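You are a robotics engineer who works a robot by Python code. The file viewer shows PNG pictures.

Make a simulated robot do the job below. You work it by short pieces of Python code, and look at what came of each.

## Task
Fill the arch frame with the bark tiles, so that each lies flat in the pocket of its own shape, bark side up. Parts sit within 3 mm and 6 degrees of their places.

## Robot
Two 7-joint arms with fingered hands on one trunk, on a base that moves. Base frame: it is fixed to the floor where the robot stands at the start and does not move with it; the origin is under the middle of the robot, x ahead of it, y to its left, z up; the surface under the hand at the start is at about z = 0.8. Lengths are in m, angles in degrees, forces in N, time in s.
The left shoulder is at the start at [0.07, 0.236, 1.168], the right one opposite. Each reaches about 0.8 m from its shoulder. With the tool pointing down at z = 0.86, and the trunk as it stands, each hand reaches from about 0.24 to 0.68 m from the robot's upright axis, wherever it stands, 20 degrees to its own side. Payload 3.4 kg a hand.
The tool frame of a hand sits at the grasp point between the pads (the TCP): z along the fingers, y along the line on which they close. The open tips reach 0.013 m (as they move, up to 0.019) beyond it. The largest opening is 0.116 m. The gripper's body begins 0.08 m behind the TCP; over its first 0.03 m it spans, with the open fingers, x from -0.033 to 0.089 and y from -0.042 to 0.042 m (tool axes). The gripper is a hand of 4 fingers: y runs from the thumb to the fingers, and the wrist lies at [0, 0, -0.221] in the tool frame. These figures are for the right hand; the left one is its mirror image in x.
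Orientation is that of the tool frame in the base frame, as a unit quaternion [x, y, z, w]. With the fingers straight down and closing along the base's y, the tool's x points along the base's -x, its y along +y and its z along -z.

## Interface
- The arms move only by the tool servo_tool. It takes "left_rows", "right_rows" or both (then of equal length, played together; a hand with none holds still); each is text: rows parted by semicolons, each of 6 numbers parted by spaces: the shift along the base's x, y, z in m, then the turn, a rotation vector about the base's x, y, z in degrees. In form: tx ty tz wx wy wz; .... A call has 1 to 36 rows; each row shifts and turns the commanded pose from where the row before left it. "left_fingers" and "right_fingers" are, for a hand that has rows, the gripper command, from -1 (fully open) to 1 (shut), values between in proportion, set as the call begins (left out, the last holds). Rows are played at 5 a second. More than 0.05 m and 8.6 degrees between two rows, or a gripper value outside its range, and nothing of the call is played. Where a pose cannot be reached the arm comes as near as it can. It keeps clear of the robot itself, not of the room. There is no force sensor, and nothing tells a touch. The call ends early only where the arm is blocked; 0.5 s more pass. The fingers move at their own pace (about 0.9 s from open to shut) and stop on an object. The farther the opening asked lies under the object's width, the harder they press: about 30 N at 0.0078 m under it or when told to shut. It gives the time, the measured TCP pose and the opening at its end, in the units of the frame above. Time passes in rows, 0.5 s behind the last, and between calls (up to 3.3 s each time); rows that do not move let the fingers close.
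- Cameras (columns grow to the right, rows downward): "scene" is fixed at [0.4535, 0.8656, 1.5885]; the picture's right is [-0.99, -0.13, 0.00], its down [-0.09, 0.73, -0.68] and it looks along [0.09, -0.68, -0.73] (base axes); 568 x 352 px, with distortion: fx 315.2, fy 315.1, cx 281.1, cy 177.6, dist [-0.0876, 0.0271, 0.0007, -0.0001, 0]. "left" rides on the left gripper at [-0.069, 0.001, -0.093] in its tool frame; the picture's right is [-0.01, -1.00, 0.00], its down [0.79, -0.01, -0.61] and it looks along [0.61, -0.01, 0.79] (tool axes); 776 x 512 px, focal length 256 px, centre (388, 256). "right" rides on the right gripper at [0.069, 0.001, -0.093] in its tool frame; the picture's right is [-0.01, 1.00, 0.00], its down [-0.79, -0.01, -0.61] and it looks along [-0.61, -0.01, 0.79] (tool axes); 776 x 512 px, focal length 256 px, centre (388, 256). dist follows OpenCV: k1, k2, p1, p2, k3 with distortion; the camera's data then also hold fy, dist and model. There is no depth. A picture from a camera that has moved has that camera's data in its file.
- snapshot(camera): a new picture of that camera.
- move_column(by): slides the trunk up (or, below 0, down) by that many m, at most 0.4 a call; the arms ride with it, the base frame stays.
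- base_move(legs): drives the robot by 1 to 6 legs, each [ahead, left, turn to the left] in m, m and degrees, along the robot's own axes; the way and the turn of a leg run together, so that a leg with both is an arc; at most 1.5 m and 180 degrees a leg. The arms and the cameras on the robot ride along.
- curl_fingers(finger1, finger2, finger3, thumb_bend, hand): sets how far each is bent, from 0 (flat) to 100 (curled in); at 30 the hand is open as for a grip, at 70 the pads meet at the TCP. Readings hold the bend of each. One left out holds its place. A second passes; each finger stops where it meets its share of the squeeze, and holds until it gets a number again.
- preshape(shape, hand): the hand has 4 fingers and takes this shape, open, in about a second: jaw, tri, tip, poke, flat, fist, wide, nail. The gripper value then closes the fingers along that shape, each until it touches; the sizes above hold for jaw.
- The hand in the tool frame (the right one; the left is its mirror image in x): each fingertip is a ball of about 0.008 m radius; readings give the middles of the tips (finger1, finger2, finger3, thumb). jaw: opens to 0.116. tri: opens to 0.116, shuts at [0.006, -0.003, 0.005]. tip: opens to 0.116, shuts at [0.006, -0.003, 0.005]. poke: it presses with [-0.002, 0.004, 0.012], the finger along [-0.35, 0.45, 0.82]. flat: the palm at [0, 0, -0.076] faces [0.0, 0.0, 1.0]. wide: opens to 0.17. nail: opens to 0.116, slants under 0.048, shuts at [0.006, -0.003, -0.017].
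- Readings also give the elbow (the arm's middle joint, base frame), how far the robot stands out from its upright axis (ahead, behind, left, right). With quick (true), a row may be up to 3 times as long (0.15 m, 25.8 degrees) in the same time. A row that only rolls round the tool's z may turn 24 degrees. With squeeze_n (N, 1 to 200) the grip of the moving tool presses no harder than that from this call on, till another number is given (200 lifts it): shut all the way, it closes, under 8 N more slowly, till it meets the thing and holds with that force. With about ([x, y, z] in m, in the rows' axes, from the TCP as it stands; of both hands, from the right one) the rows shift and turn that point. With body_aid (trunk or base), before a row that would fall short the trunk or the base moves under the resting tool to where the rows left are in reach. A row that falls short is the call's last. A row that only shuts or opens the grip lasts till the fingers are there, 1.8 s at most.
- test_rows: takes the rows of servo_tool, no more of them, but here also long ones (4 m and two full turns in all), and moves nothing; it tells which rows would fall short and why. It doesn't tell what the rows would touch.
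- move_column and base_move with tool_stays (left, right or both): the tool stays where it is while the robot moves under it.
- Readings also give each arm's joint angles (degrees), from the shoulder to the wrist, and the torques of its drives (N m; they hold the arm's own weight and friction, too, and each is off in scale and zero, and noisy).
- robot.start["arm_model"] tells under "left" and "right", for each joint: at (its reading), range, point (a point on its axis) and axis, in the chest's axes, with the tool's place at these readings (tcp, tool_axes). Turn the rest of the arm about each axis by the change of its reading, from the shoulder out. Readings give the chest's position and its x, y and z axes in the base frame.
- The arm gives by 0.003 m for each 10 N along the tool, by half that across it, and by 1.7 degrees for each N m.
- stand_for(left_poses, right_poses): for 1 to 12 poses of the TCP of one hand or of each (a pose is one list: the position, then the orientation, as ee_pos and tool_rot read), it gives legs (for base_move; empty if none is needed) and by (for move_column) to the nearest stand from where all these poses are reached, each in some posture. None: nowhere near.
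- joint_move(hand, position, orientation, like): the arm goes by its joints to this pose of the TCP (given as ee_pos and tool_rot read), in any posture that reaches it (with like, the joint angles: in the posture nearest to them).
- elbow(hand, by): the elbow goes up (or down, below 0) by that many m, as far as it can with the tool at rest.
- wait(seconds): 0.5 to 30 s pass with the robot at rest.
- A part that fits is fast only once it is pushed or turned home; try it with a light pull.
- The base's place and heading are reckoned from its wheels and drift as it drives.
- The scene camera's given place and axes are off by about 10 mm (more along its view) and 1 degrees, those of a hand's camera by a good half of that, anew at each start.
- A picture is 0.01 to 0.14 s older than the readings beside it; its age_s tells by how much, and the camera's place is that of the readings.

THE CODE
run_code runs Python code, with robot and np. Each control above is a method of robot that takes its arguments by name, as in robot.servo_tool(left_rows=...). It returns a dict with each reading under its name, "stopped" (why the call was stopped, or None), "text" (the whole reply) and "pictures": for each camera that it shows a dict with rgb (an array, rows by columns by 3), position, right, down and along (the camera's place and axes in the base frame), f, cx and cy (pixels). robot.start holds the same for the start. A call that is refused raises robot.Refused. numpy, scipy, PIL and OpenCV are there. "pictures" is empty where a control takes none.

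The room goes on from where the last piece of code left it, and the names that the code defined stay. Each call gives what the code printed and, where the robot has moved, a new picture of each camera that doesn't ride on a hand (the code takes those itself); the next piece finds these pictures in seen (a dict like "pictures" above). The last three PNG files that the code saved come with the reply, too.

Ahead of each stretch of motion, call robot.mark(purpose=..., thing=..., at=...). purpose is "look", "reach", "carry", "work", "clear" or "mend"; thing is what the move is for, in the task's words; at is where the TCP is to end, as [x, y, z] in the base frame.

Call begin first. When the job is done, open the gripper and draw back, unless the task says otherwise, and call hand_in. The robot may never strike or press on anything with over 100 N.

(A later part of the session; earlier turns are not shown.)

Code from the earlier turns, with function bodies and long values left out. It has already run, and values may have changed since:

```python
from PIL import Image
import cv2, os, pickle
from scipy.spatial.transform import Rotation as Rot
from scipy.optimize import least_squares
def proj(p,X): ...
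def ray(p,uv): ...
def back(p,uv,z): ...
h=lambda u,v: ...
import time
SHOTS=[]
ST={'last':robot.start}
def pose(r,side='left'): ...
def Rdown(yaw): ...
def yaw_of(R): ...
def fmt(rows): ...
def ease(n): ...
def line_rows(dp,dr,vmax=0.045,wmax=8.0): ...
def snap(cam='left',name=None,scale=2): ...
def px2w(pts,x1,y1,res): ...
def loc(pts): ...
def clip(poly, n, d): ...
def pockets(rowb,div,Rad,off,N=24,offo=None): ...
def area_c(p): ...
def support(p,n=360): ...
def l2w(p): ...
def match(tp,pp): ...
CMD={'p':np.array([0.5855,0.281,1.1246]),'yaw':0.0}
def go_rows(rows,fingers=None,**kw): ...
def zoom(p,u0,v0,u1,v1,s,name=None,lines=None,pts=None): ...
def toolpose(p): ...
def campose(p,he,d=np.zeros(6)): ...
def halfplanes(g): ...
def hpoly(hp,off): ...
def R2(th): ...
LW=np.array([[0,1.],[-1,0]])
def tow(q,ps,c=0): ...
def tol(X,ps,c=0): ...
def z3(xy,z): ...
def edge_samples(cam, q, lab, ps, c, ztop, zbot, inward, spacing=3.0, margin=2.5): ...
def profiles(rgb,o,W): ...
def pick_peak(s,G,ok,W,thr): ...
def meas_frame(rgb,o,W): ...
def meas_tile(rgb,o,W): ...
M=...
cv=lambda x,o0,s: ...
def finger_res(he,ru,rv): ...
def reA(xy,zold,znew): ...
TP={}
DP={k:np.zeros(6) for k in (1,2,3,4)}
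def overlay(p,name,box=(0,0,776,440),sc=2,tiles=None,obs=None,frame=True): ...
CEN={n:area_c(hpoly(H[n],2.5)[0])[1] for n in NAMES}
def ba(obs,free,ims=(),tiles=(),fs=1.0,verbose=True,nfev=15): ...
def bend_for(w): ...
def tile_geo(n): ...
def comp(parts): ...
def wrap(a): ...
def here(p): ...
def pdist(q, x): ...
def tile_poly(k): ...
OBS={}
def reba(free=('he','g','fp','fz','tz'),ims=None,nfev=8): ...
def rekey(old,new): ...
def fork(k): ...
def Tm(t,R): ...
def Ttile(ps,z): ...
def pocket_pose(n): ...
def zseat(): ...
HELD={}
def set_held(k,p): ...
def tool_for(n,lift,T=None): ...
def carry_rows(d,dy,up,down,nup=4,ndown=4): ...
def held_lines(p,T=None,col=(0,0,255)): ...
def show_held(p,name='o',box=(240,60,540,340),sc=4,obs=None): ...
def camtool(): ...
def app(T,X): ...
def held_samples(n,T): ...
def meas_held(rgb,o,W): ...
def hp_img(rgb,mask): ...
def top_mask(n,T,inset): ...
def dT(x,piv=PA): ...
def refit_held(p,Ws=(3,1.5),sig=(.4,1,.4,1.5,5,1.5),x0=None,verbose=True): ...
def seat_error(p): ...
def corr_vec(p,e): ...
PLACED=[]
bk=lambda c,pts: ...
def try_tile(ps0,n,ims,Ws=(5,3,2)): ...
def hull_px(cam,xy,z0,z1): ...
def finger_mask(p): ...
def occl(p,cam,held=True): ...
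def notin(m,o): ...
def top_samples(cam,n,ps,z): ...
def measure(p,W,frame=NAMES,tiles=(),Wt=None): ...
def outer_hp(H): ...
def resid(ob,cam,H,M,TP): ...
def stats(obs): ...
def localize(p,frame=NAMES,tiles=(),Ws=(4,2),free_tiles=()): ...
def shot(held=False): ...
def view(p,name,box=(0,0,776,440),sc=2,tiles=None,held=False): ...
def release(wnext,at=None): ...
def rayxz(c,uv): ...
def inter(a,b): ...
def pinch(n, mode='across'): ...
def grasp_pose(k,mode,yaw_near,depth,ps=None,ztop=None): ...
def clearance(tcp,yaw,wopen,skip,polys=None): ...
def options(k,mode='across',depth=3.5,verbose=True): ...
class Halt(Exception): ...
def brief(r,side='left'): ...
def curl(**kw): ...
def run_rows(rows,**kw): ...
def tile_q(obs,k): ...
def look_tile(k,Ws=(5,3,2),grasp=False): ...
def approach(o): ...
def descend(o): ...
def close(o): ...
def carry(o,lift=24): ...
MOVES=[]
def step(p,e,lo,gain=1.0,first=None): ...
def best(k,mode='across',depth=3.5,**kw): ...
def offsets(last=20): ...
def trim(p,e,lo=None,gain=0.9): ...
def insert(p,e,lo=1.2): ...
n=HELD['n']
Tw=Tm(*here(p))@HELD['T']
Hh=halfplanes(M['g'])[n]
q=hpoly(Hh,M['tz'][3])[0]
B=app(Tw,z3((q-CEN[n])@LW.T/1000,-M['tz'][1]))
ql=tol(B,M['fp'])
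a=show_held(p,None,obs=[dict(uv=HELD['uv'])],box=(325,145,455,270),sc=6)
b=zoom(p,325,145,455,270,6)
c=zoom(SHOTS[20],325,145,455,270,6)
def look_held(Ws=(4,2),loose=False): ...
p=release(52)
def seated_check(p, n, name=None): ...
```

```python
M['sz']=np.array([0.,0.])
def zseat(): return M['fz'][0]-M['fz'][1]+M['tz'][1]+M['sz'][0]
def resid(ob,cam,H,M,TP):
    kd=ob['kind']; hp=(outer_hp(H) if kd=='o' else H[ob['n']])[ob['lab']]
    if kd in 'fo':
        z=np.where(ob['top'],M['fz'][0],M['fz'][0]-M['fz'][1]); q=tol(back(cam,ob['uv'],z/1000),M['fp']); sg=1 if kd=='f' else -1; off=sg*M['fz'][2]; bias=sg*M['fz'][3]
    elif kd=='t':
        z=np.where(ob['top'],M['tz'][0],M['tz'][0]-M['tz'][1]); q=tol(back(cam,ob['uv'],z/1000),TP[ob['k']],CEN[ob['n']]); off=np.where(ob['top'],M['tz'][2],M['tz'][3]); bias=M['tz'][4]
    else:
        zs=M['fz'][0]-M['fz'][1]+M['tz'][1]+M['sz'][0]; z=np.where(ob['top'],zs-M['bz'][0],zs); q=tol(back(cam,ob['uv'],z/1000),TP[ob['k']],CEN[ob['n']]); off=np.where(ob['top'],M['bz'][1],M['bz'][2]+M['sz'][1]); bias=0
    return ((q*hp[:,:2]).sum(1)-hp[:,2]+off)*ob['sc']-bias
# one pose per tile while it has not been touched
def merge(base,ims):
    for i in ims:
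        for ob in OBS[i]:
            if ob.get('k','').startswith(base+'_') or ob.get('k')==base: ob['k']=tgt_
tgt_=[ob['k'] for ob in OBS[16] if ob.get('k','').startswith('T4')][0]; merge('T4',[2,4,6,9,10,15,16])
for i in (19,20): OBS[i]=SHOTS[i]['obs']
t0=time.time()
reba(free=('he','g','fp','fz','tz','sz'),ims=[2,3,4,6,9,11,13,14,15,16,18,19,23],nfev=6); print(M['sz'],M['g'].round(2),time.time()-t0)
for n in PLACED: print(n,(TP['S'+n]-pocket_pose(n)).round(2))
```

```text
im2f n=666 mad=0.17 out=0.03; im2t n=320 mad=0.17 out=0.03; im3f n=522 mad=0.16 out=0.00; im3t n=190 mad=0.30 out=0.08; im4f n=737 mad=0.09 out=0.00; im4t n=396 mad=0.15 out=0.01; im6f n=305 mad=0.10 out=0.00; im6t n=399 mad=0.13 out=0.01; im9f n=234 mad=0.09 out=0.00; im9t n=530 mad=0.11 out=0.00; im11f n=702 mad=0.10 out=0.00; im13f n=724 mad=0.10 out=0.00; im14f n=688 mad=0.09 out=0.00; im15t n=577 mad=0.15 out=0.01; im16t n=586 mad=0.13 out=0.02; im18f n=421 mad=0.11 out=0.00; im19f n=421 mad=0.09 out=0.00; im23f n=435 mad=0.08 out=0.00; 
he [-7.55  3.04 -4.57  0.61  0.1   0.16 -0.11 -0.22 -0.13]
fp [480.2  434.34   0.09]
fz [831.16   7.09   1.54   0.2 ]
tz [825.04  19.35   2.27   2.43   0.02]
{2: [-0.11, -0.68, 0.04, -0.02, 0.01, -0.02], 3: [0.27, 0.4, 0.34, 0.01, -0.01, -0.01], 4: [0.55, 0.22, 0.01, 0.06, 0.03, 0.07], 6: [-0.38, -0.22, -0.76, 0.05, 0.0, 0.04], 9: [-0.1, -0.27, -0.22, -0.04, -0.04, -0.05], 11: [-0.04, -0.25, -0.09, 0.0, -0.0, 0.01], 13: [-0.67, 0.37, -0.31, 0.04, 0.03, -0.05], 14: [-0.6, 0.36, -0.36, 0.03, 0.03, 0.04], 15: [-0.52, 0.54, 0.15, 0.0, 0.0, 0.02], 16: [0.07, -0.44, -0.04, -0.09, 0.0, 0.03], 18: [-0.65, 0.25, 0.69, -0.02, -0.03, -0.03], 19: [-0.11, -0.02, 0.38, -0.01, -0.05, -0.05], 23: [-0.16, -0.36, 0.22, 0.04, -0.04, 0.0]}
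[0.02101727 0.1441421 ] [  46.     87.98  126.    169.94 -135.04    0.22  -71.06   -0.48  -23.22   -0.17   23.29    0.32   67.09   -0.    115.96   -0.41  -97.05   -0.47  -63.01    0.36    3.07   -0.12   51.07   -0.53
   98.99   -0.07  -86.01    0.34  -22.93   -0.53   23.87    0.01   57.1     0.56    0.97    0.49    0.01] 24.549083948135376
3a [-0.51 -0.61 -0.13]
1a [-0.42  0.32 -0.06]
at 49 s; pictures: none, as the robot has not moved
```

```python
_hs=held_samples
NOBOT={'v':False}
def held_samples(n,T):
    keep=M['tz']; M['tz']=keep.copy(); M['tz'][2]=2.40
    try: o=_hs(n,T)
    finally: M['tz']=keep
    return o[o[:,5]!=2] if NOBOT['v'] else o
def step(p,e,lo,gain=1.0,first=None,loose=False):
    v=corr_vec(p,e)*gain; dz=-(e['lo']-lo)/1000; t0,R0=here(p); Z=np.array([0,0,1.,0,0,0])
    if first is None: rows=comp([(0,3,v+Z*dz)]) if dz<-0.003 else comp([(0,2,v+Z*dz)])
    else: rows=[v-Z*first]+comp([(0,3,Z*(dz+first))])
    NOBOT['v']=lo<7.5
    run_rows(rows); p,e=look_held(Ws=(3,2),loose=loose); t1,R1=here(p); NOBOT['v']=False
    MOVES.append((v[:2]*1000,dz*1000,(t1-t0)*1000)); print('  asked',(v[:2]*1000).round(2),round(dz*1000,2),'got',((t1-t0)*1000).round(2)); return p,e
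def insert(p,e,lo=0.8):
    x0=HELD['x'].copy(); p,e=step(p,e,lo,gain=0.8,first=max(0.0008,(e['lo']-7.3)/1000)); dx=HELD['x']-x0
    if e['lift']>lo+2.2 or abs(dx[3])>2 or abs(dx[4])>2.5 or abs(dx[2])>1 or HELD['q']['ncc']<0.55: show_held(p); raise Halt(f'not in {dx}')
    return p,e
def lower(p,e):
    p,e=step(p,e,14.0)
    p,e=step(p,e,9.2)
    if e['gap']<0.1: p,e=step(p,e,7.9)
    if e['gap']<-0.2: show_held(p); raise Halt('not aligned')
    return insert(p,e)
def pick(o):
    approach(o); descend(o); return close(o)
o=best('T5',sq=6)
p=pick(o); p,e=carry(o); p,e=lower(p,e); show_held(p,obs=[dict(uv=HELD['uv'])],box=(300,90,480,300),sc=4)
```

```text
plan {'k': 'T5', 'mode': 'across', 'depth': 3.5, 'yg': np.float64(-114.27830179774367), 'yp': np.float64(-89.90565481681081), 'cost': np.float64(49.68375149776239), 'ok': True, 'cl': (6.9, 'T7', 332.0, 655.0), 'w': np.float64(41.47616575589194), 'sq': 6}
 t 55.5  pos [ 0.5519 -0.1386  0.8536] yaw -114.3 q [ 77 -11 -93  69  79 -85  57] elbow z 1.1081 A [ 34.2   5.1 -35.2   4.4]
  im 24  t:489/0.16/0.00 dpose [-0.2   0.19  0.08 -0.05  0.05  0.01]
   T5 1b moved [ 0.17 -0.03 -0.01] fit 118 0.23 4
 t 56.7  pos [ 0.5512 -0.1392  0.8259] yaw -114.3 q [ 76 -12 -97  67  79 -81  56] elbow z 1.0991 A [ 34.2   5.1 -35.2   4.4]
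  im 25  t:427/0.20/0.01 dpose [ 0.02  0.25 -0.52 -0.06  0.09  0.02]
   T5 1b moved [-0.11  0.02 -0.02] fit 113 0.2 4
  grasp error (tool axes) [ 0.32 -1.18 -1.25] -0.04
 t 58.1  pos [ 0.5509 -0.1393  0.826 ] yaw -114.3 q [ 76 -12 -97  67  79 -81  56] elbow z 1.0991 A [ 29.5   5.1 -25.2   5.2]
  im 26  t:398/0.14/0.01 dpose [ 0.18  0.32 -0.66 -0.03  0.05  0.02]
   T5 1b moved [ 2.56 -1.06  0.06] fit 82 0.2 4
  squeeze 2.78 pinch below top 4.84
 t 63.9  pos [0.4993 0.5605 0.8687] yaw -90.2 q [ 73  98 -88  94  91 -75  -4] elbow z 1.1666 A [ 29.5   5.1 -25.2   5.2]
  im 27  f:565/0.11/0.00 o:82/0.19/0.00 s:99/0.15/0.02 dpose [-0.54  0.07  0.72  0.02 -0.03  0.05]
  in hand [-0.03  0.91 -0.17 -0.47  0.17  0.24] edges [(0, 92, np.float64(0.34)), (1, 32, np.float64(0.07)), (2, 35, np.float64(0.1))] ncc 0.77
  seat {'dxy': [-2.01, 1.74], 'dth': -0.37, 'lift': 25.08, 'lo': 24.8, 'hi': 25.35, 'gap': -1.3, 'tilt': [-0.46, -0.26]}
 t 64.9  pos [0.5026 0.5585 0.8566] yaw -89.5 q [ 72  97 -89  94  91 -74  -3] elbow z 1.1658 A [ 29.5   5.1 -25.2   5.2]
  im 28  f:594/0.10/0.00 o:84/0.18/0.00 s:105/0.21/0.06 dpose [ 0.09 -0.37  0.65  0.03  0.02 -0.01]
  in hand [ 0.04  0.9  -0.06 -0.05  0.25 -0.03] edges [(0, 92, np.float64(0.35)), (1, 33, np.float64(0.07)), (2, 35, np.float64(0.4))] ncc 0.78
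  seat {'dxy': [1.13, -1.14], 'dth': 0.44, 'lift': 13.12, 'lo': 12.97, 'hi': 13.28, 'gap': -0.84, 'tilt': [0.03, -0.31]}
  asked [ 1.87 -1.75] -10.8 got [  3.07  -2.97 -11.87]
 t 65.9  pos [0.5021 0.5595 0.8535] yaw -90.0 q [ 72  97 -89  94  91 -73  -3] elbow z 1.1664 A [ 29.5   5.1 -25.2   5.2]
  im 29  f:599/0.10/0.00 o:80/0.13/0.00 s:107/0.20/0.06 dpose [-0.41 -0.13 -0.28  0.07 -0.03 -0.02]
  in hand [ 0.09  0.9   0.01 -0.06  0.31 -0.02] edges [(0, 97, np.float64(0.34)), (1, 31, np.float64(0.06)), (2, 35, np.float64(0.25))] ncc 0.79
  seat {'dxy': [0.43, -0.73], 'dth': -0.07, 'lift': 9.58, 'lo': 9.43, 'hi': 9.78, 'gap': 0.02, 'tilt': [0.05, -0.35]}
  asked [-0.96  1.14] -3.77 got [-0.5   0.36 -3.46]
 t 66.6  pos [0.5015 0.5598 0.8514] yaw -90.0 q [ 72  97 -90  93  91 -72  -4] elbow z 1.1664 A [ 29.5   5.1 -25.2   5.2]
  im 30  f:590/0.09/0.00 o:76/0.07/0.00 s:114/0.20/0.05 dpose [-0.77 -0.38  0.45  0.03 -0.02  0.02]
  in hand [ 0.07  0.9  -0.01  0.03  0.25 -0.04] edges [(0, 96, np.float64(0.36)), (1, 32, np.float64(0.07)), (2, 35, np.float64(0.36))] ncc 0.78
  seat {'dxy': [-0.36, 0.31], 'dth': -0.07, 'lift': 8.1, 'lo': 8.0, 'hi': 8.29, 'gap': 0.49, 'tilt': [0.13, -0.29]}
  asked [-0.46  0.73] -1.53 got [-0.77  1.08 -1.51]
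 t 67.9  pos [0.5017 0.5591 0.8462] yaw -90.0 q [ 71  96 -90  93  91 -71  -4] elbow z 1.1643 A [ 29.5   5.1 -26.    4.9]
  im 31  f:600/0.10/0.00 o:73/0.11/0.00 s:113/0.20/0.05 dpose [-0.05 -0.37 -0.42  0.04 -0.01  0.03]
  in hand [-0.17 -0.12 -0.31 -1.44  4.01  0.42] edges [(0, 96, np.float64(0.31)), (1, 30, np.float64(0.08))] ncc 0.77
  seat {'dxy': [0.43, 0.45], 'dth': -0.53, 'lift': 2.19, 'lo': -0.26, 'hi': 4.21, 'gap': 0.19, 'tilt': [-1.58, -3.99]}
  asked [ 0.27 -0.25] -7.2 got [ 1.37 -0.57 -6.09]
Traceback (most recent call last):
  File "code45", line 29, in <module>
    p=pick(o); p,e=carry(o); p,e=lower(p,e); show_held(p,obs=[dict(uv=HELD['uv'])],box=(300,90,480,300),sc=4)
                                 ~~~~~^^^^^
  File "code45", line 25, in lower
    return insert(p,e)
  File "code45", line 18, in insert
    if e['lift']>lo+2.2 or abs(dx[3])>2 or abs(dx[4])>2.5 or abs(dx[2])>1 or HELD['q']['ncc']<0.55: show_held(p); raise Halt(f'not in {dx}')
                                                                                                                  ^^^^^^^^^^^^^^^^^^^^^^^^^^
Halt: not in [-0.23825051 -1.02364051 -0.29750115 -1.47314432  3.75900754  0.45474398]
at 68 s; pictures: scene, o.png
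```

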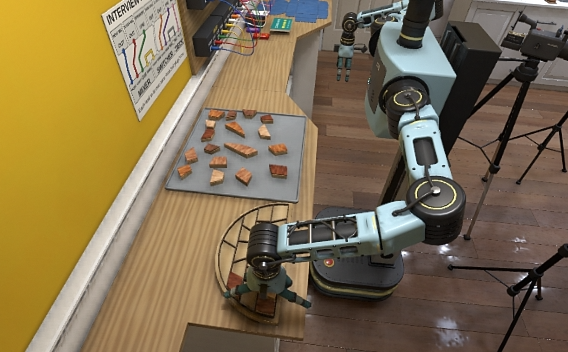

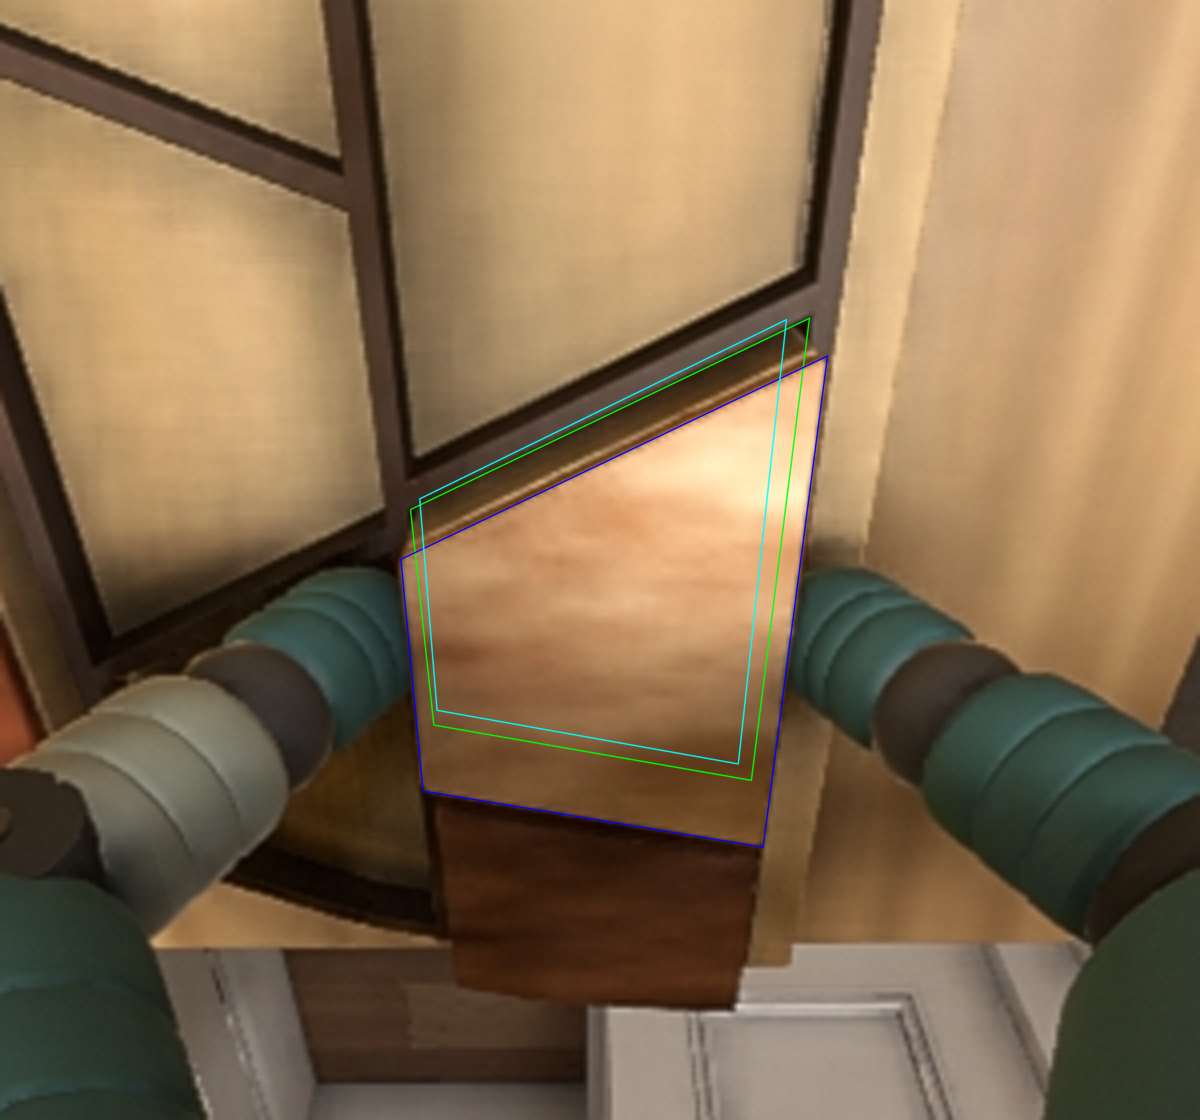

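```python
offsets(30)
```

```text
3 [0.56  0.245 1.   ] off [-0.93 -1.36 -0.14] -0.11 tilt [-0.27  0.33] [93.4, 64.7, -83.7, 118.5, 95.9, -97.9, 49.2] [9.33, 0.42, 6.2, -0.59] [0.1488, -0.0005, 1.1668]
4 [0.53  0.187 0.875] off [-0.1  -0.96  1.21] 0.11 tilt [-0.03  0.32] [82.7, 57.8, -95.1, 124.2, 80.3, -83.1, -37.7] [8.25, 0.25, 5.49, 0.38] [0.1497, -0.001, 1.1652]
6 [0.553 0.178 0.826] off [-1.56  0.47 -0.16] -0.05 tilt [-0.02  0.16] [77.4, 52.5, -97.6, 115.5, 75.1, -77.7, -41.1] [9.26, 0.95, 5.51, 1.15] [0.1498, -0.001, 1.1652]
9 [0.584 0.174 0.827] off [-0.15 -0.47 -0.25] -0.31 tilt [-0.12  0.11] [78.9, 47.9, -97.5, 107.5, 77.9, -77.5, -39.8] [10.98, 0.4, 5.69, 0.59] [0.1499, -0.0011, 1.165]
11 [0.584 0.561 0.86 ] off [-1.51 -0.21  1.77] 0.05 tilt [-0.21  0.43] [75.4, 80.4, -87.8, 74.8, 90.5, -77.6, -4.5] [7.77, 3.61, 6.0, -0.18] [0.1498, -0.0001, 1.1663]
12 [0.586 0.56  0.853] off [-0.92 -0.33  1.7 ] -0.01 tilt [-0.12 -0.13] [74.6, 79.4, -88.0, 73.3, 91.2, -76.7, -5.7] [7.35, 3.65, 5.7, -0.2] [0.1499, 0.0, 1.1663]
13 [0.585 0.561 0.845] off [-0.25 -0.18  1.07] 0.05 tilt [-0.13 -0.1 ] [73.5, 78.8, -88.3, 72.4, 91.5, -75.3, -6.0] [6.99, 3.76, 5.21, -0.34] [0.1496, -0.0002, 1.1664]
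15 [ 0.503 -0.057  0.852] off [-1.96  0.42 -0.34] -0.07 tilt [-0.16  0.03] [77.6, 8.6, -94.9, 100.0, 76.8, -85.6, 98.7] [10.26, -0.64, 6.13, 1.13] [0.1496, -0.0013, 1.1648]
16 [ 0.505 -0.058  0.827] off [-1.1  -0.46  0.6 ] -0.05 tilt [-0.18  0.07] [75.3, 7.8, -96.7, 97.4, 74.5, -83.4, 97.6] [10.16, -0.71, 5.85, 0.97] [0.1496, -0.0013, 1.1648]
18 [0.502 0.602 0.869] off [-0.51 -1.51  0.63] -0.08 tilt [-0.18  0.28] [79.9, 95.7, -94.1, 84.3, 92.1, -76.2, -11.1] [4.07, 2.82, 6.07, -0.52] [0.148, 0.0005, 1.1654]
19 [0.501 0.603 0.855] off [-1.35  0.22  0.64] -0.26 tilt [-0.25  0.22] [78.5, 95.0, -95.4, 83.0, 92.8, -73.7, -11.8] [4.11, 2.41, 5.86, -0.69] [0.1481, 0.0006, 1.1654]
20 [0.502 0.601 0.855] off [-1.46  0.31  0.4 ] -0.4 tilt [-0.16  0.28] [78.5, 95.0, -95.4, 83.3, 92.7, -73.5, -11.5] [4.24, 3.3, 5.97, -0.42] [0.1481, 0.0006, 1.1654]
21 [0.502 0.601 0.848] off [-0.53  0.14  0.27] -0.04 tilt [-0.24  0.14] [77.8, 94.2, -96.0, 82.6, 93.1, -72.4, -11.1] [3.88, 1.61, 5.5, -0.46] [0.1479, 0.0007, 1.1655]
22 [0.502 0.602 0.845] off [-0.8   0.13  1.05] -0.04 tilt [-0.24  0.14] [77.6, 94.3, -96.1, 82.4, 93.2, -72.1, -11.3] [4.02, 2.78, 5.41, -1.08] [0.1481, 0.0005, 1.1654]
24 [ 0.551 -0.139  0.852] off [-0.46  1.14  1.24] -0.01 tilt [-0.04  0.24] [77.4, -10.7, -93.4, 69.4, 78.7, -84.8, 56.8] [11.52, -1.35, 5.63, 0.87] [0.1498, -0.0012, 1.1681]
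25 [ 0.551 -0.139  0.825] off [ 0.38  0.39 -0.01] 0.02 tilt [-0.13  0.26] [76.2, -11.8, -96.7, 66.7, 79.0, -81.4, 55.9] [10.75, -1.63, 5.39, 0.82] [0.149, -0.0011, 1.1653]
27 [0.501 0.559 0.868] off [-2.76  2.03  0.91] -0.11 tilt [-0.22  0.29] [73.2, 98.2, -88.1, 94.4, 91.0, -75.3, -3.9] [3.84, 3.03, 6.03, -0.39] [0.149, 0.0006, 1.1644]
28 [0.503 0.557 0.857] off [-1.57  0.81 -0.15] 0.05 tilt [-0.29  0.26] [72.2, 97.0, -89.0, 93.8, 90.8, -73.5, -2.8] [3.96, 3.81, 5.96, -0.39] [0.1492, 0.0006, 1.1644]
29 [0.502 0.558 0.853] off [-1.1   0.02  0.16] -0.02 tilt [-0.32  0.24] [71.8, 96.9, -89.3, 93.6, 90.9, -72.8, -3.4] [3.97, 3.69, 5.87, -0.77] [0.149, 0.0006, 1.1644]
30 [0.502 0.559 0.852] off [-1.41  0.37  0.18] -0.1 tilt [-0.32  0.24] [71.7, 96.9, -89.5, 93.3, 91.0, -72.5, -3.6] [4.03, 3.45, 5.76, -0.8] [0.149, 0.0006, 1.1644]
31 [0.502 0.558 0.844] off [-0.31  0.06  1.29] -0.15 tilt [-0.09  0.2 ] [71.1, 96.3, -90.0, 92.7, 91.1, -71.3, -3.7] [3.39, 3.53, 4.87, -0.93] [0.1487, 0.0001, 1.1645]
at 68 s; pictures: none, as the robot has not moved
```

```python
p=release(53); x=seated_check(p,'1b'); view(p,'o1',box=(280,100,500,300),sc=4,tiles=[])
if abs(x[3])>1.6 or np.abs(x[4:]).max()>2.5: raise Halt('not flat')
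OD={'v':np.array([-1.3,0.25])}
def cur_off(p): return (here(p)[0]-CMD['p'])[:2]*1000
def step(p,e,lo,gain=1.0,first=None,loose=False,prior=0.0):
    v=corr_vec(p,e)*gain; v[:2]+=prior*(cur_off(p)-OD['v'])/1000
    dz=-(e['lo']-lo)/1000; t0,R0=here(p); Z=np.array([0,0,1.,0,0,0])
    if first is None: rows=comp([(0,2,v),(0,3,Z*dz)]) if dz<-0.003 else comp([(0,2,v+Z*dz)])
    else: rows=[v-Z*first]+comp([(0,3,Z*(dz+first))])
    NOBOT['v']=lo<7.5
    r=run_rows(rows); p,e=look_held(Ws=(3,2),loose=loose); t1,R1=here(p); NOBOT['v']=False
    MOVES.append((v[:2]*1000,dz*1000,(t1-t0)*1000)); print('  asked',(v[:2]*1000).round(2),round(dz*1000,2),'got',((t1-t0)*1000).round(2),'off',((t1-CMD['p'])*1000).round(2),'tq',r['left_joint torques'][:4]); return p,e
o=best('T20',sq=6)
p=pick(o); p,e=carry(o); print(cur_off(p))
p,e=step(p,e,12.5,prior=1.0); p,e=step(p,e,8.5,prior=0.5)
show_held(p,'o2',obs=[dict(uv=HELD['uv'])],box=(300,90,480,300),sc=5)
```

```text
t 69.3  pos [0.5022 0.5592 0.8459] yaw -90.0 q [ 71  96 -90  93  91 -71  -4] elbow z 1.1641 A [ 33.5   4.5 -36.2   4.9]
  im 32  f:601/0.10/0.00 o:75/0.10/0.00 s:218/0.17/0.03 dpose [ 0.06 -0.36 -0.18 -0.01 -0.01 -0.05]
  seated 1b off [-0.59 -0.38  0.18] n 95 mad 0.17 out 0.03
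  free fit 1b dz -0.07 tilt [-0.3  0.7] mad 0.15
plan {'k': 'T20', 'mode': 'across', 'depth': 3.5, 'yg': np.float64(-33.81918980478719), 'yp': np.float64(-89.90565481681081), 'cost': np.float64(112.14411733909752), 'ok': True, 'cl': (36.0, 'T19', 71.0, 673.0), 'w': np.float64(41.47616575589194), 'sq': 6}
 t 73.9  pos [0.6247 0.1691 0.8532] yaw -33.8 q [ 74  43 -86  98  78 -85 112] elbow z 1.1051 A [ 35.3   4.2 -35.1   4.7]
  im 33  f:207/0.17/0.03 o:73/0.17/0.16 t:409/0.19/0.02 dpose [ 0.02 -1.08 -0.46  0.07  0.09  0.03]
   T20 1c moved [ 0.31  0.04 -0.02] fit 102 0.13 4
 t 75.0  pos [0.6269 0.1656 0.8263] yaw -33.8 q [ 72  42 -88  96  76 -82 111] elbow z 1.1006 A [ 35.3   4.2 -35.1   4.7]
  im 34  f:155/0.30/0.05 o:57/0.31/0.00 t:431/0.10/0.06 dpose [-0.94  0.81  1.01  0.03  0.1   0.03]
   T20 1c moved [-0.01  0.02  0.03] fit 112 0.16 4
  grasp error (tool axes) [ 0.66 -0.07  0.44] -0.04
 t 76.4  pos [0.6268 0.1654 0.8267] yaw -33.8 q [ 72  42 -88  96  76 -82 111] elbow z 1.0975 A [ 28.8   4.4 -26.3   4.8]
  im 35  f:158/0.31/0.04 o:58/0.28/0.00 t:429/0.11/0.07 dpose [-0.98  0.81  0.98  0.07  0.1   0.02]
   T20 1c moved [0.7  1.12 0.26] fit 107 0.15 4
  squeeze 2.38 pinch below top 2.79
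 t 80.6  pos [0.5015 0.5085 0.8712] yaw -90.3 q [ 70  98 -85 104  89 -75   6] elbow z 1.1765 A [ 28.8   4.4 -25.8   5.3]
  im 36  f:739/0.10/0.00 o:111/0.06/0.00 s:75/0.30/0.21 dpose [-0.44  0.31 -0.41 -0.01  0.05  0.04]
  in hand [ 0.32 -0.25 -0.39 -0.1   0.88  1.13] edges [(0, 107, np.float64(0.4)), (1, 25, np.float64(0.07)), (2, 32, np.float64(0.16))] ncc 0.86
  seat {'dxy': [-0.51, 1.92], 'dth': -1.23, 'lift': 24.47, 'lo': 24.07, 'hi': 25.07, 'gap': -1.3, 'tilt': [0.1, -0.99]}
[-0.34324719  1.29546625]
 t 81.6  pos [0.5026 0.5072 0.8585] yaw -89.2 q [ 69  98 -86 104  88 -73   8] elbow z 1.1718 A [ 28.8   4.4 -25.8   5.3]
  im 37  f:773/0.11/0.00 o:96/0.16/0.00 s:82/0.59/0.16 dpose [-0.14 -0.32  0.16 -0.    0.04  0.04]
  in hand [ 0.34 -0.29 -0.33  0.03  0.85  1.09] edges [(0, 107, np.float64(0.31)), (1, 27, np.float64(0.08)), (2, 31, np.float64(0.16))] ncc 0.88
  seat {'dxy': [0.27, 0.34], 'dth': -0.07, 'lift': 12.93, 'lo': 12.54, 'hi': 13.43, 'gap': 0.57, 'tilt': [0.28, -0.91]}
  asked [ 1.02 -0.92] -11.57 got [  0.46  -1.61 -11.49] off [-0.9   0.6   0.74] tq [3.83, 3.83, 5.88, -0.6]
 t 82.5  pos [0.504  0.5082 0.8548] yaw -89.2 q [ 68  97 -86 103  88 -72   8] elbow z 1.1709 A [ 28.8   4.4 -25.8   5.3]
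  im 38  f:779/0.12/0.00 o:92/0.20/0.00 s:82/0.59/0.15 dpose [-0.59 -0.22 -0.23 -0.06 -0.04  0.01]
  in hand [ 0.34 -0.28 -0.34 -0.05  0.91  1.11] edges [(0, 107, np.float64(0.34)), (1, 29, np.float64(0.07)), (2, 32, np.float64(0.14))] ncc 0.87
  seat {'dxy': [0.97, 0.93], 'dth': -0.08, 'lift': 8.93, 'lo': 8.52, 'hi': 9.49, 'gap': -0.14, 'tilt': [0.24, -0.99]}
  asked [-0.1  -0.17] -4.04 got [ 0.69  0.56 -4.01] off [-0.12  1.33  0.77] tq [4.02, 3.79, 5.93, -0.36]
at 82 s; pictures: scene, o1.png, o2.png
```

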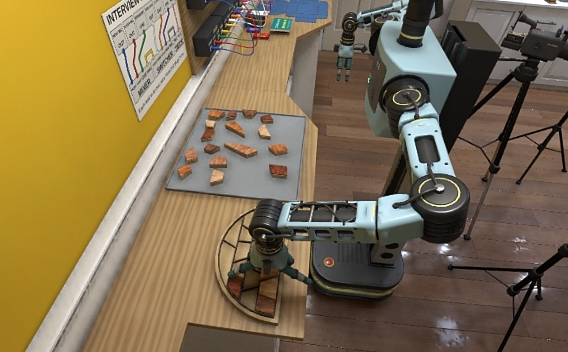

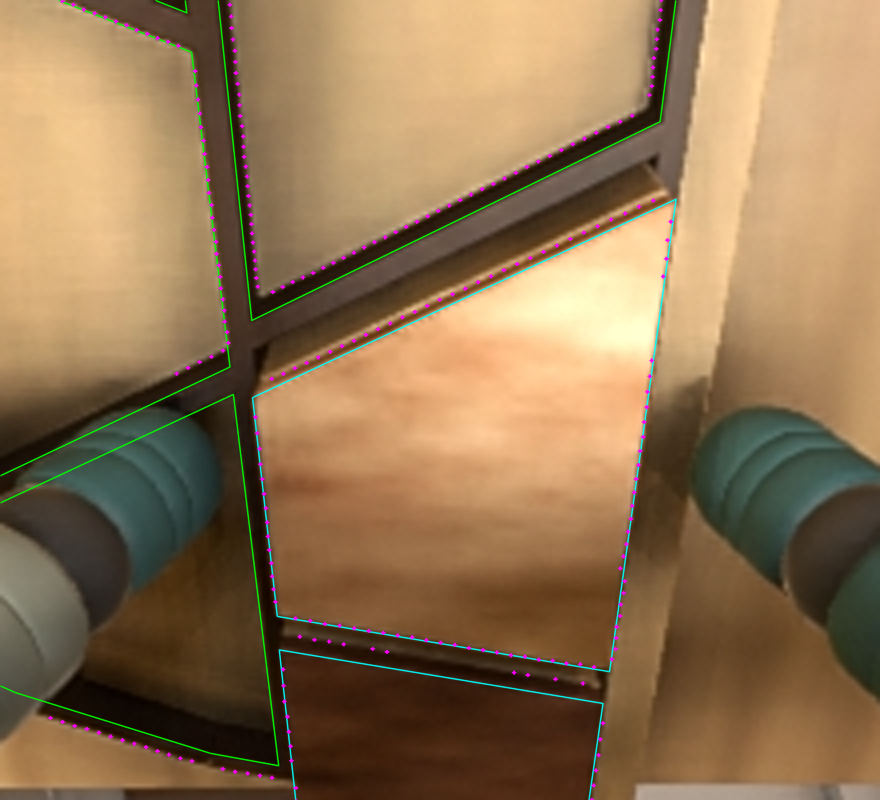

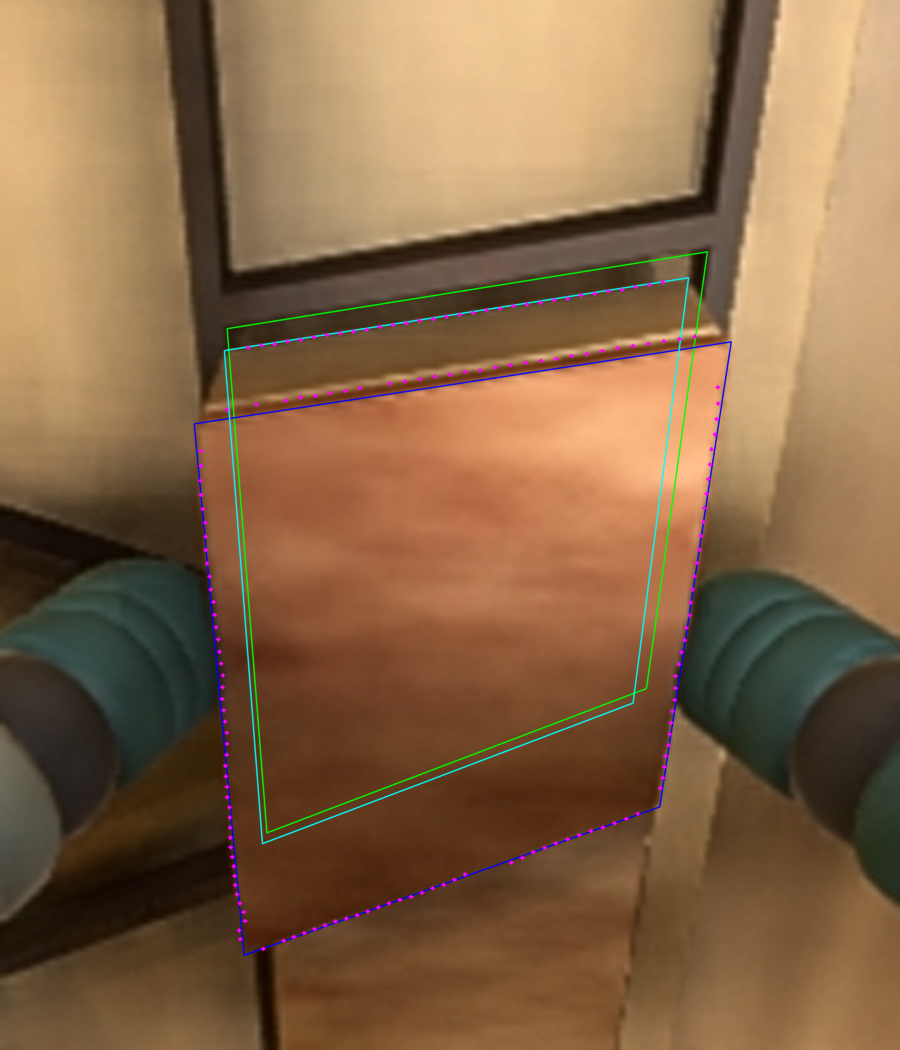

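```python
p,e=step(p,e,7.9,prior=0.0,gain=0.9)
if e['gap']<0.1: raise Halt('still off')
p,e=step(p,e,5.2,gain=0.7)
show_held(p,'o2',obs=[dict(uv=HELD['uv'])],box=(300,90,480,300),sc=5); view(p,'o1',tiles=[])
```

```text
t 83.2  pos [0.5021 0.5059 0.8526] yaw -89.2 q [ 68  97 -86 104  88 -72   8] elbow z 1.168 A [ 28.8   4.4 -25.8   5.3]
  im 39  f:785/0.12/0.00 o:91/0.19/0.00 s:80/0.65/0.15 dpose [-0.15  0.58  0.77 -0.02  0.01  0.05]
  in hand [ 0.4  -0.3  -0.24  0.09  1.06  1.08] edges [(0, 107, np.float64(0.27)), (1, 27, np.float64(0.1)), (2, 32, np.float64(0.08))] ncc 0.87
  seat {'dxy': [-0.19, -0.67], 'dth': -0.07, 'lift': 7.82, 'lo': 7.34, 'hi': 8.46, 'gap': 0.25, 'tilt': [0.32, -1.14]}
  asked [-0.9  -0.84] -0.62 got [-1.12 -1.7  -0.99] off [-0.34  0.46  0.39] tq [4.05, 3.83, 6.02, -0.39]
 t 84.0  pos [0.5029 0.5077 0.8506] yaw -88.6 q [ 68  97 -87 104  88 -72   8] elbow z 1.1718 A [ 28.8   4.4 -25.8   5.3]
  im 40  f:788/0.12/0.00 o:89/0.31/0.00 s:86/0.52/0.13 dpose [-0.72 -0.32  0.34 -0.01  0.07 -0.03]
  in hand [ 0.47 -0.24 -0.46 -0.17 -0.92  1.28] edges [(0, 109, np.float64(0.23)), (1, 30, np.float64(0.09))] ncc 0.87
  seat {'dxy': [0.27, -0.84], 'dth': 0.24, 'lift': 5.43, 'lo': 4.86, 'hi': 5.84, 'gap': -0.09, 'tilt': [0.06, 0.85]}
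  asked [0.11 0.46] -2.14 got [ 0.14  0.32 -2.7 ] off [-0.31  0.32 -0.17] tq [3.88, 3.72, 5.75, -0.48]
at 84 s; pictures: scene, o2.png, o1.png
```

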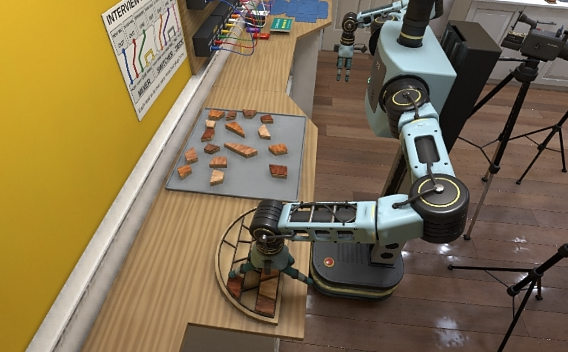

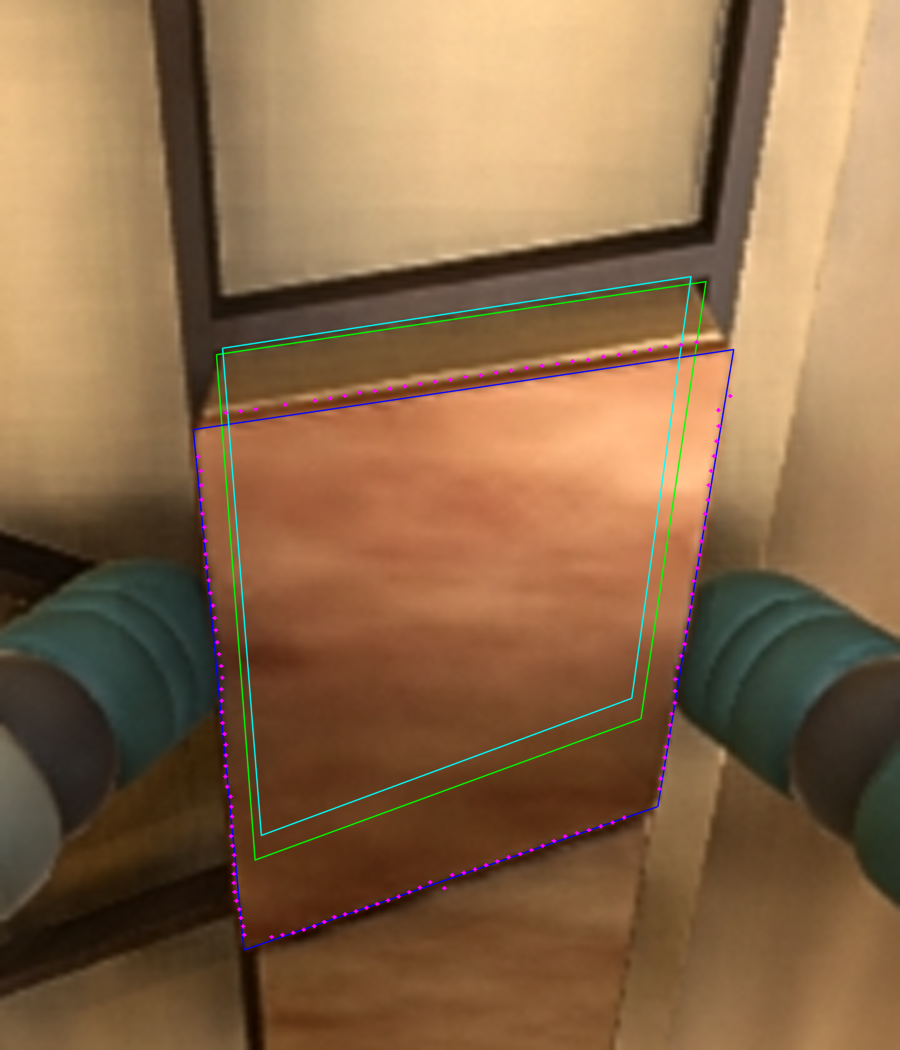

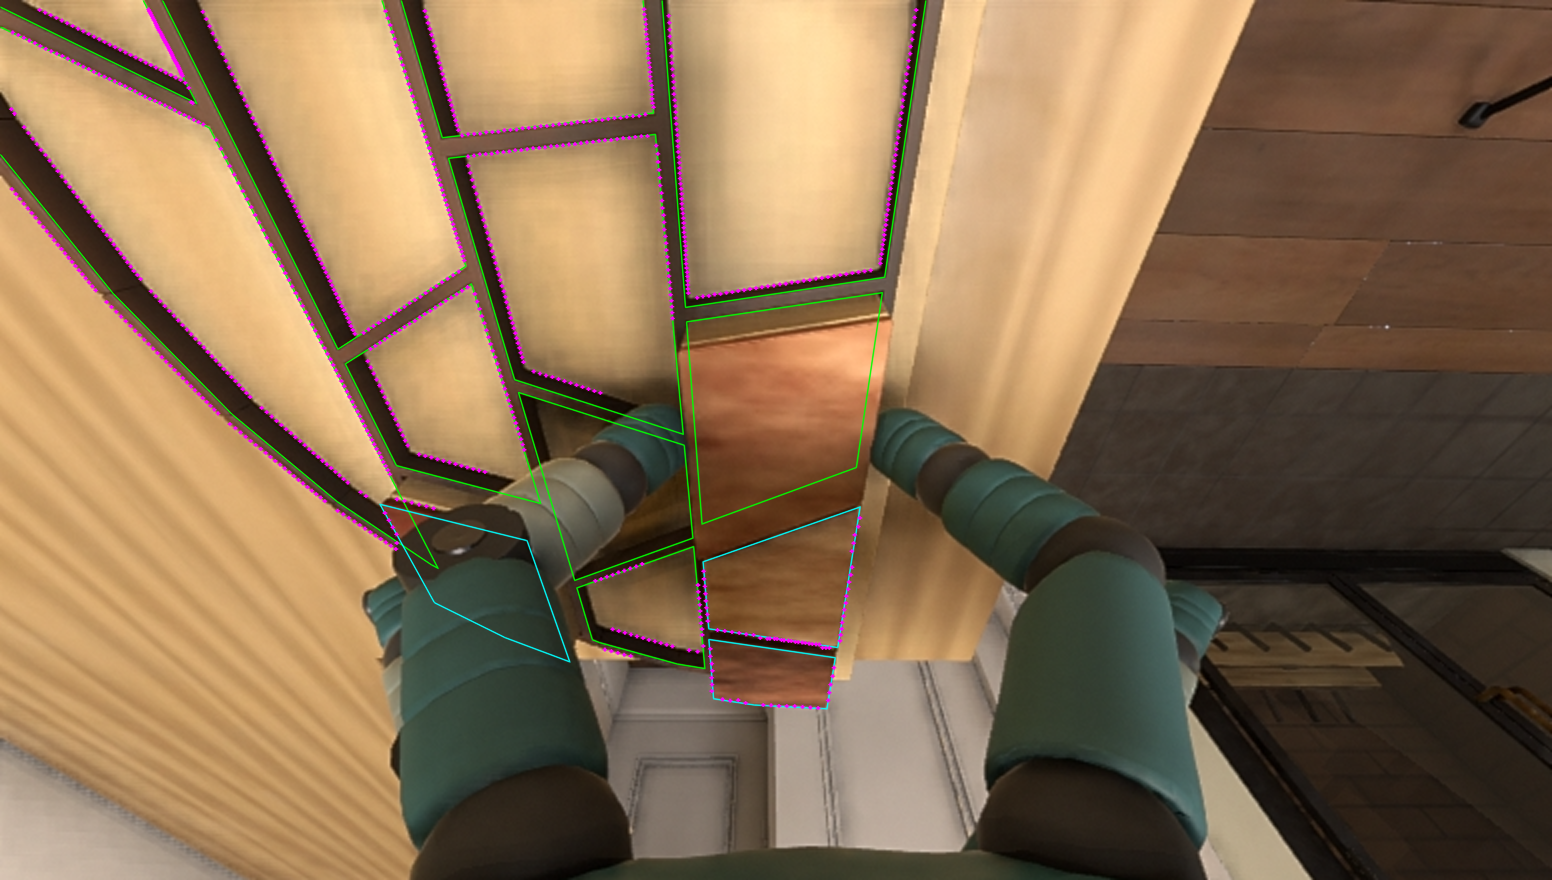

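```python
_ts=top_samples
def top_samples(cam,n,ps,z):
    o=_ts(cam,n,ps,z)
    if len(o) and z>835:
        X=back(cam,o[:,:2],z/1000)[:,:2]*1000; keep=np.ones(len(o),bool); H=halfplanes(M['g'])
        for m in PLACED:
            if m!=n and np.linalg.norm(TP['S'+m][:2]-ps[:2])<110: keep&=(o[:,5]==0)|(pdist(tow(hpoly(H[m],2.3)[0],TP['S'+m],CEN[m])*1000,X)>1.5)
        o=o[keep]
    return o
def tip_px(p,ref):
    # shift of the two near fingertips between two pictures, in mm along tool y
    out=[]
    for j,sg in ((0,-1),(3,1)):
        u,v=np.round(proj(camtool(),ref['tips'][j])).astype(int); u0=u+sg*8
        f=lambda im:cv2.GaussianBlur(np.log(im[...,1].astype(np.float32)+10),(0,0),0.7)
        A=f(ref['rgb']);B=f(p['rgb']); A-=cv2.GaussianBlur(A,(0,0),3); B-=cv2.GaussianBlur(B,(0,0),3)
        t=A[v-10:v+14,u0-12:u0+12]; s=cv2.matchTemplate(B[v-16:v+20,u0-18:u0+18],t,cv2.TM_CCOEFF_NORMED); s=cv2.resize(s,None,fx=10,fy=10,interpolation=cv2.INTER_CUBIC)
        k=np.unravel_index(s.argmax(),s.shape); out+=[-((k[1]+.5)/10-.5-6)*0.46,((k[0]+.5)/10-.5-6)*0.46]
    return np.round(out,2)
pa_=p; v=corr_vec(p,e)*0.8; dz=-(e['lo']-1.8)/1000
NOBOT['v']=True
run_rows(comp([(0,3,v+[0,0,dz,0,0,0])]),squeeze_n=1.5); p,e=look_held(Ws=(3,2)); NOBOT['v']=False
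print('tips moved',tip_px(p,pa_),ST['last']['left_grip_width'])
pb_=p; eb_=e
```

```text
t 84.8  pos [0.5029 0.5079 0.8484] yaw -88.6 q [ 68  97 -87 103  88 -71   8] elbow z 1.1718 A [ 28.8   4.4 -26.1   4.4]
  im 41  f:771/0.13/0.00 o:87/0.25/0.00 s:82/0.42/0.02 dpose [-0.11  0.16  0.27  0.02 -0.03 -0.  ]
  in hand [ 0.06 -0.07 -0.44 -0.15 -5.43  0.55] edges [(0, 111, np.float64(0.35)), (1, 32, np.float64(0.11))] ncc 0.88
  seat {'dxy': [0.11, -0.95], 'dth': 0.99, 'lift': 3.79, 'lo': 0.23, 'hi': 6.23, 'gap': -0.39, 'tilt': [0.02, 5.38]}
tips moved [ 0.58 -0.16 -0.3  -0.67] 0.0407
at 85 s; pictures: scene
```

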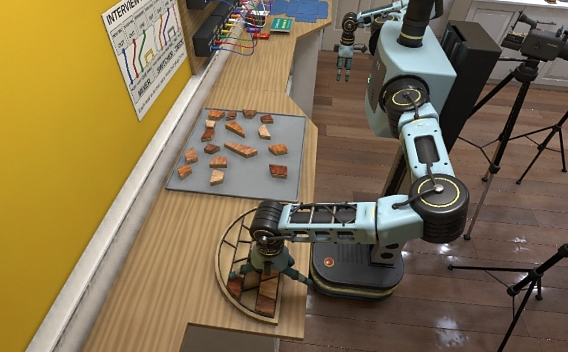

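```python
robot.mark(purpose='mend',thing='bark tile tilted in its pocket',at=[0.503,0.5085,0.846])
NOBOT['v']=True
run_rows(comp([(0,2,[-0.0001,0.0011,0,0,0,-0.7]),(0,3,[0,0,-0.0022,0,0,0])])); p,e=look_held(Ws=(3,2),loose=True); NOBOT['v']=False
print('tips moved',tip_px(p,pa_),ST['last']['left_grip_width'])
show_held(p,'o2',obs=[dict(uv=HELD['uv'])],box=(300,90,480,300),sc=4)
if e['hi']>5.5: raise Halt('still high')
p=release(45); x=seated_check(p,'1c'); view(p,'o1',box=(280,100,500,300),sc=4,tiles=[])
```

```text
t 85.6  pos [0.5018 0.5075 0.8461] yaw -89.5 q [ 67  97 -87 103  88 -71   7] elbow z 1.1708 A [ 28.8   4.4 -26.1   4.4]
  im 42  f:782/0.12/0.00 o:84/0.33/0.00 s:81/0.54/0.07 dpose [-0.51  0.5   0.7  -0.04  0.02  0.04]
  in hand [-0.09  0.09 -0.32  0.11 -2.03  0.43] {'ncc': 0.86, 'n': 129.0, 'mad': 0.3}
  seat {'dxy': [-0.48, -0.08], 'dth': 0.23, 'lift': 1.45, 'lo': 0.0, 'hi': 2.49, 'gap': 0.34, 'tilt': [0.39, 2.0]}
tips moved [ 0.67 -0.16 -0.21 -0.71] 0.0407
 t 86.6  pos [0.5018 0.5076 0.846 ] yaw -89.5 q [ 67  97 -87 103  88 -71   7] elbow z 1.1708 A [ 31.4   4.9 -29.8   5. ]
  im 43  f:795/0.13/0.00 o:83/0.32/0.00 s:172/0.35/0.06 dpose [-0.51  0.52  0.59 -0.04  0.01  0.  ]
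  seated 1c off [-0.35  0.1  -0.17] n 90 mad 0.2 out 0.06
  free fit 1c dz -0.39 tilt [ 0.  -0.1] mad 0.21
at 87 s; pictures: scene, o2.png, o1.png
```

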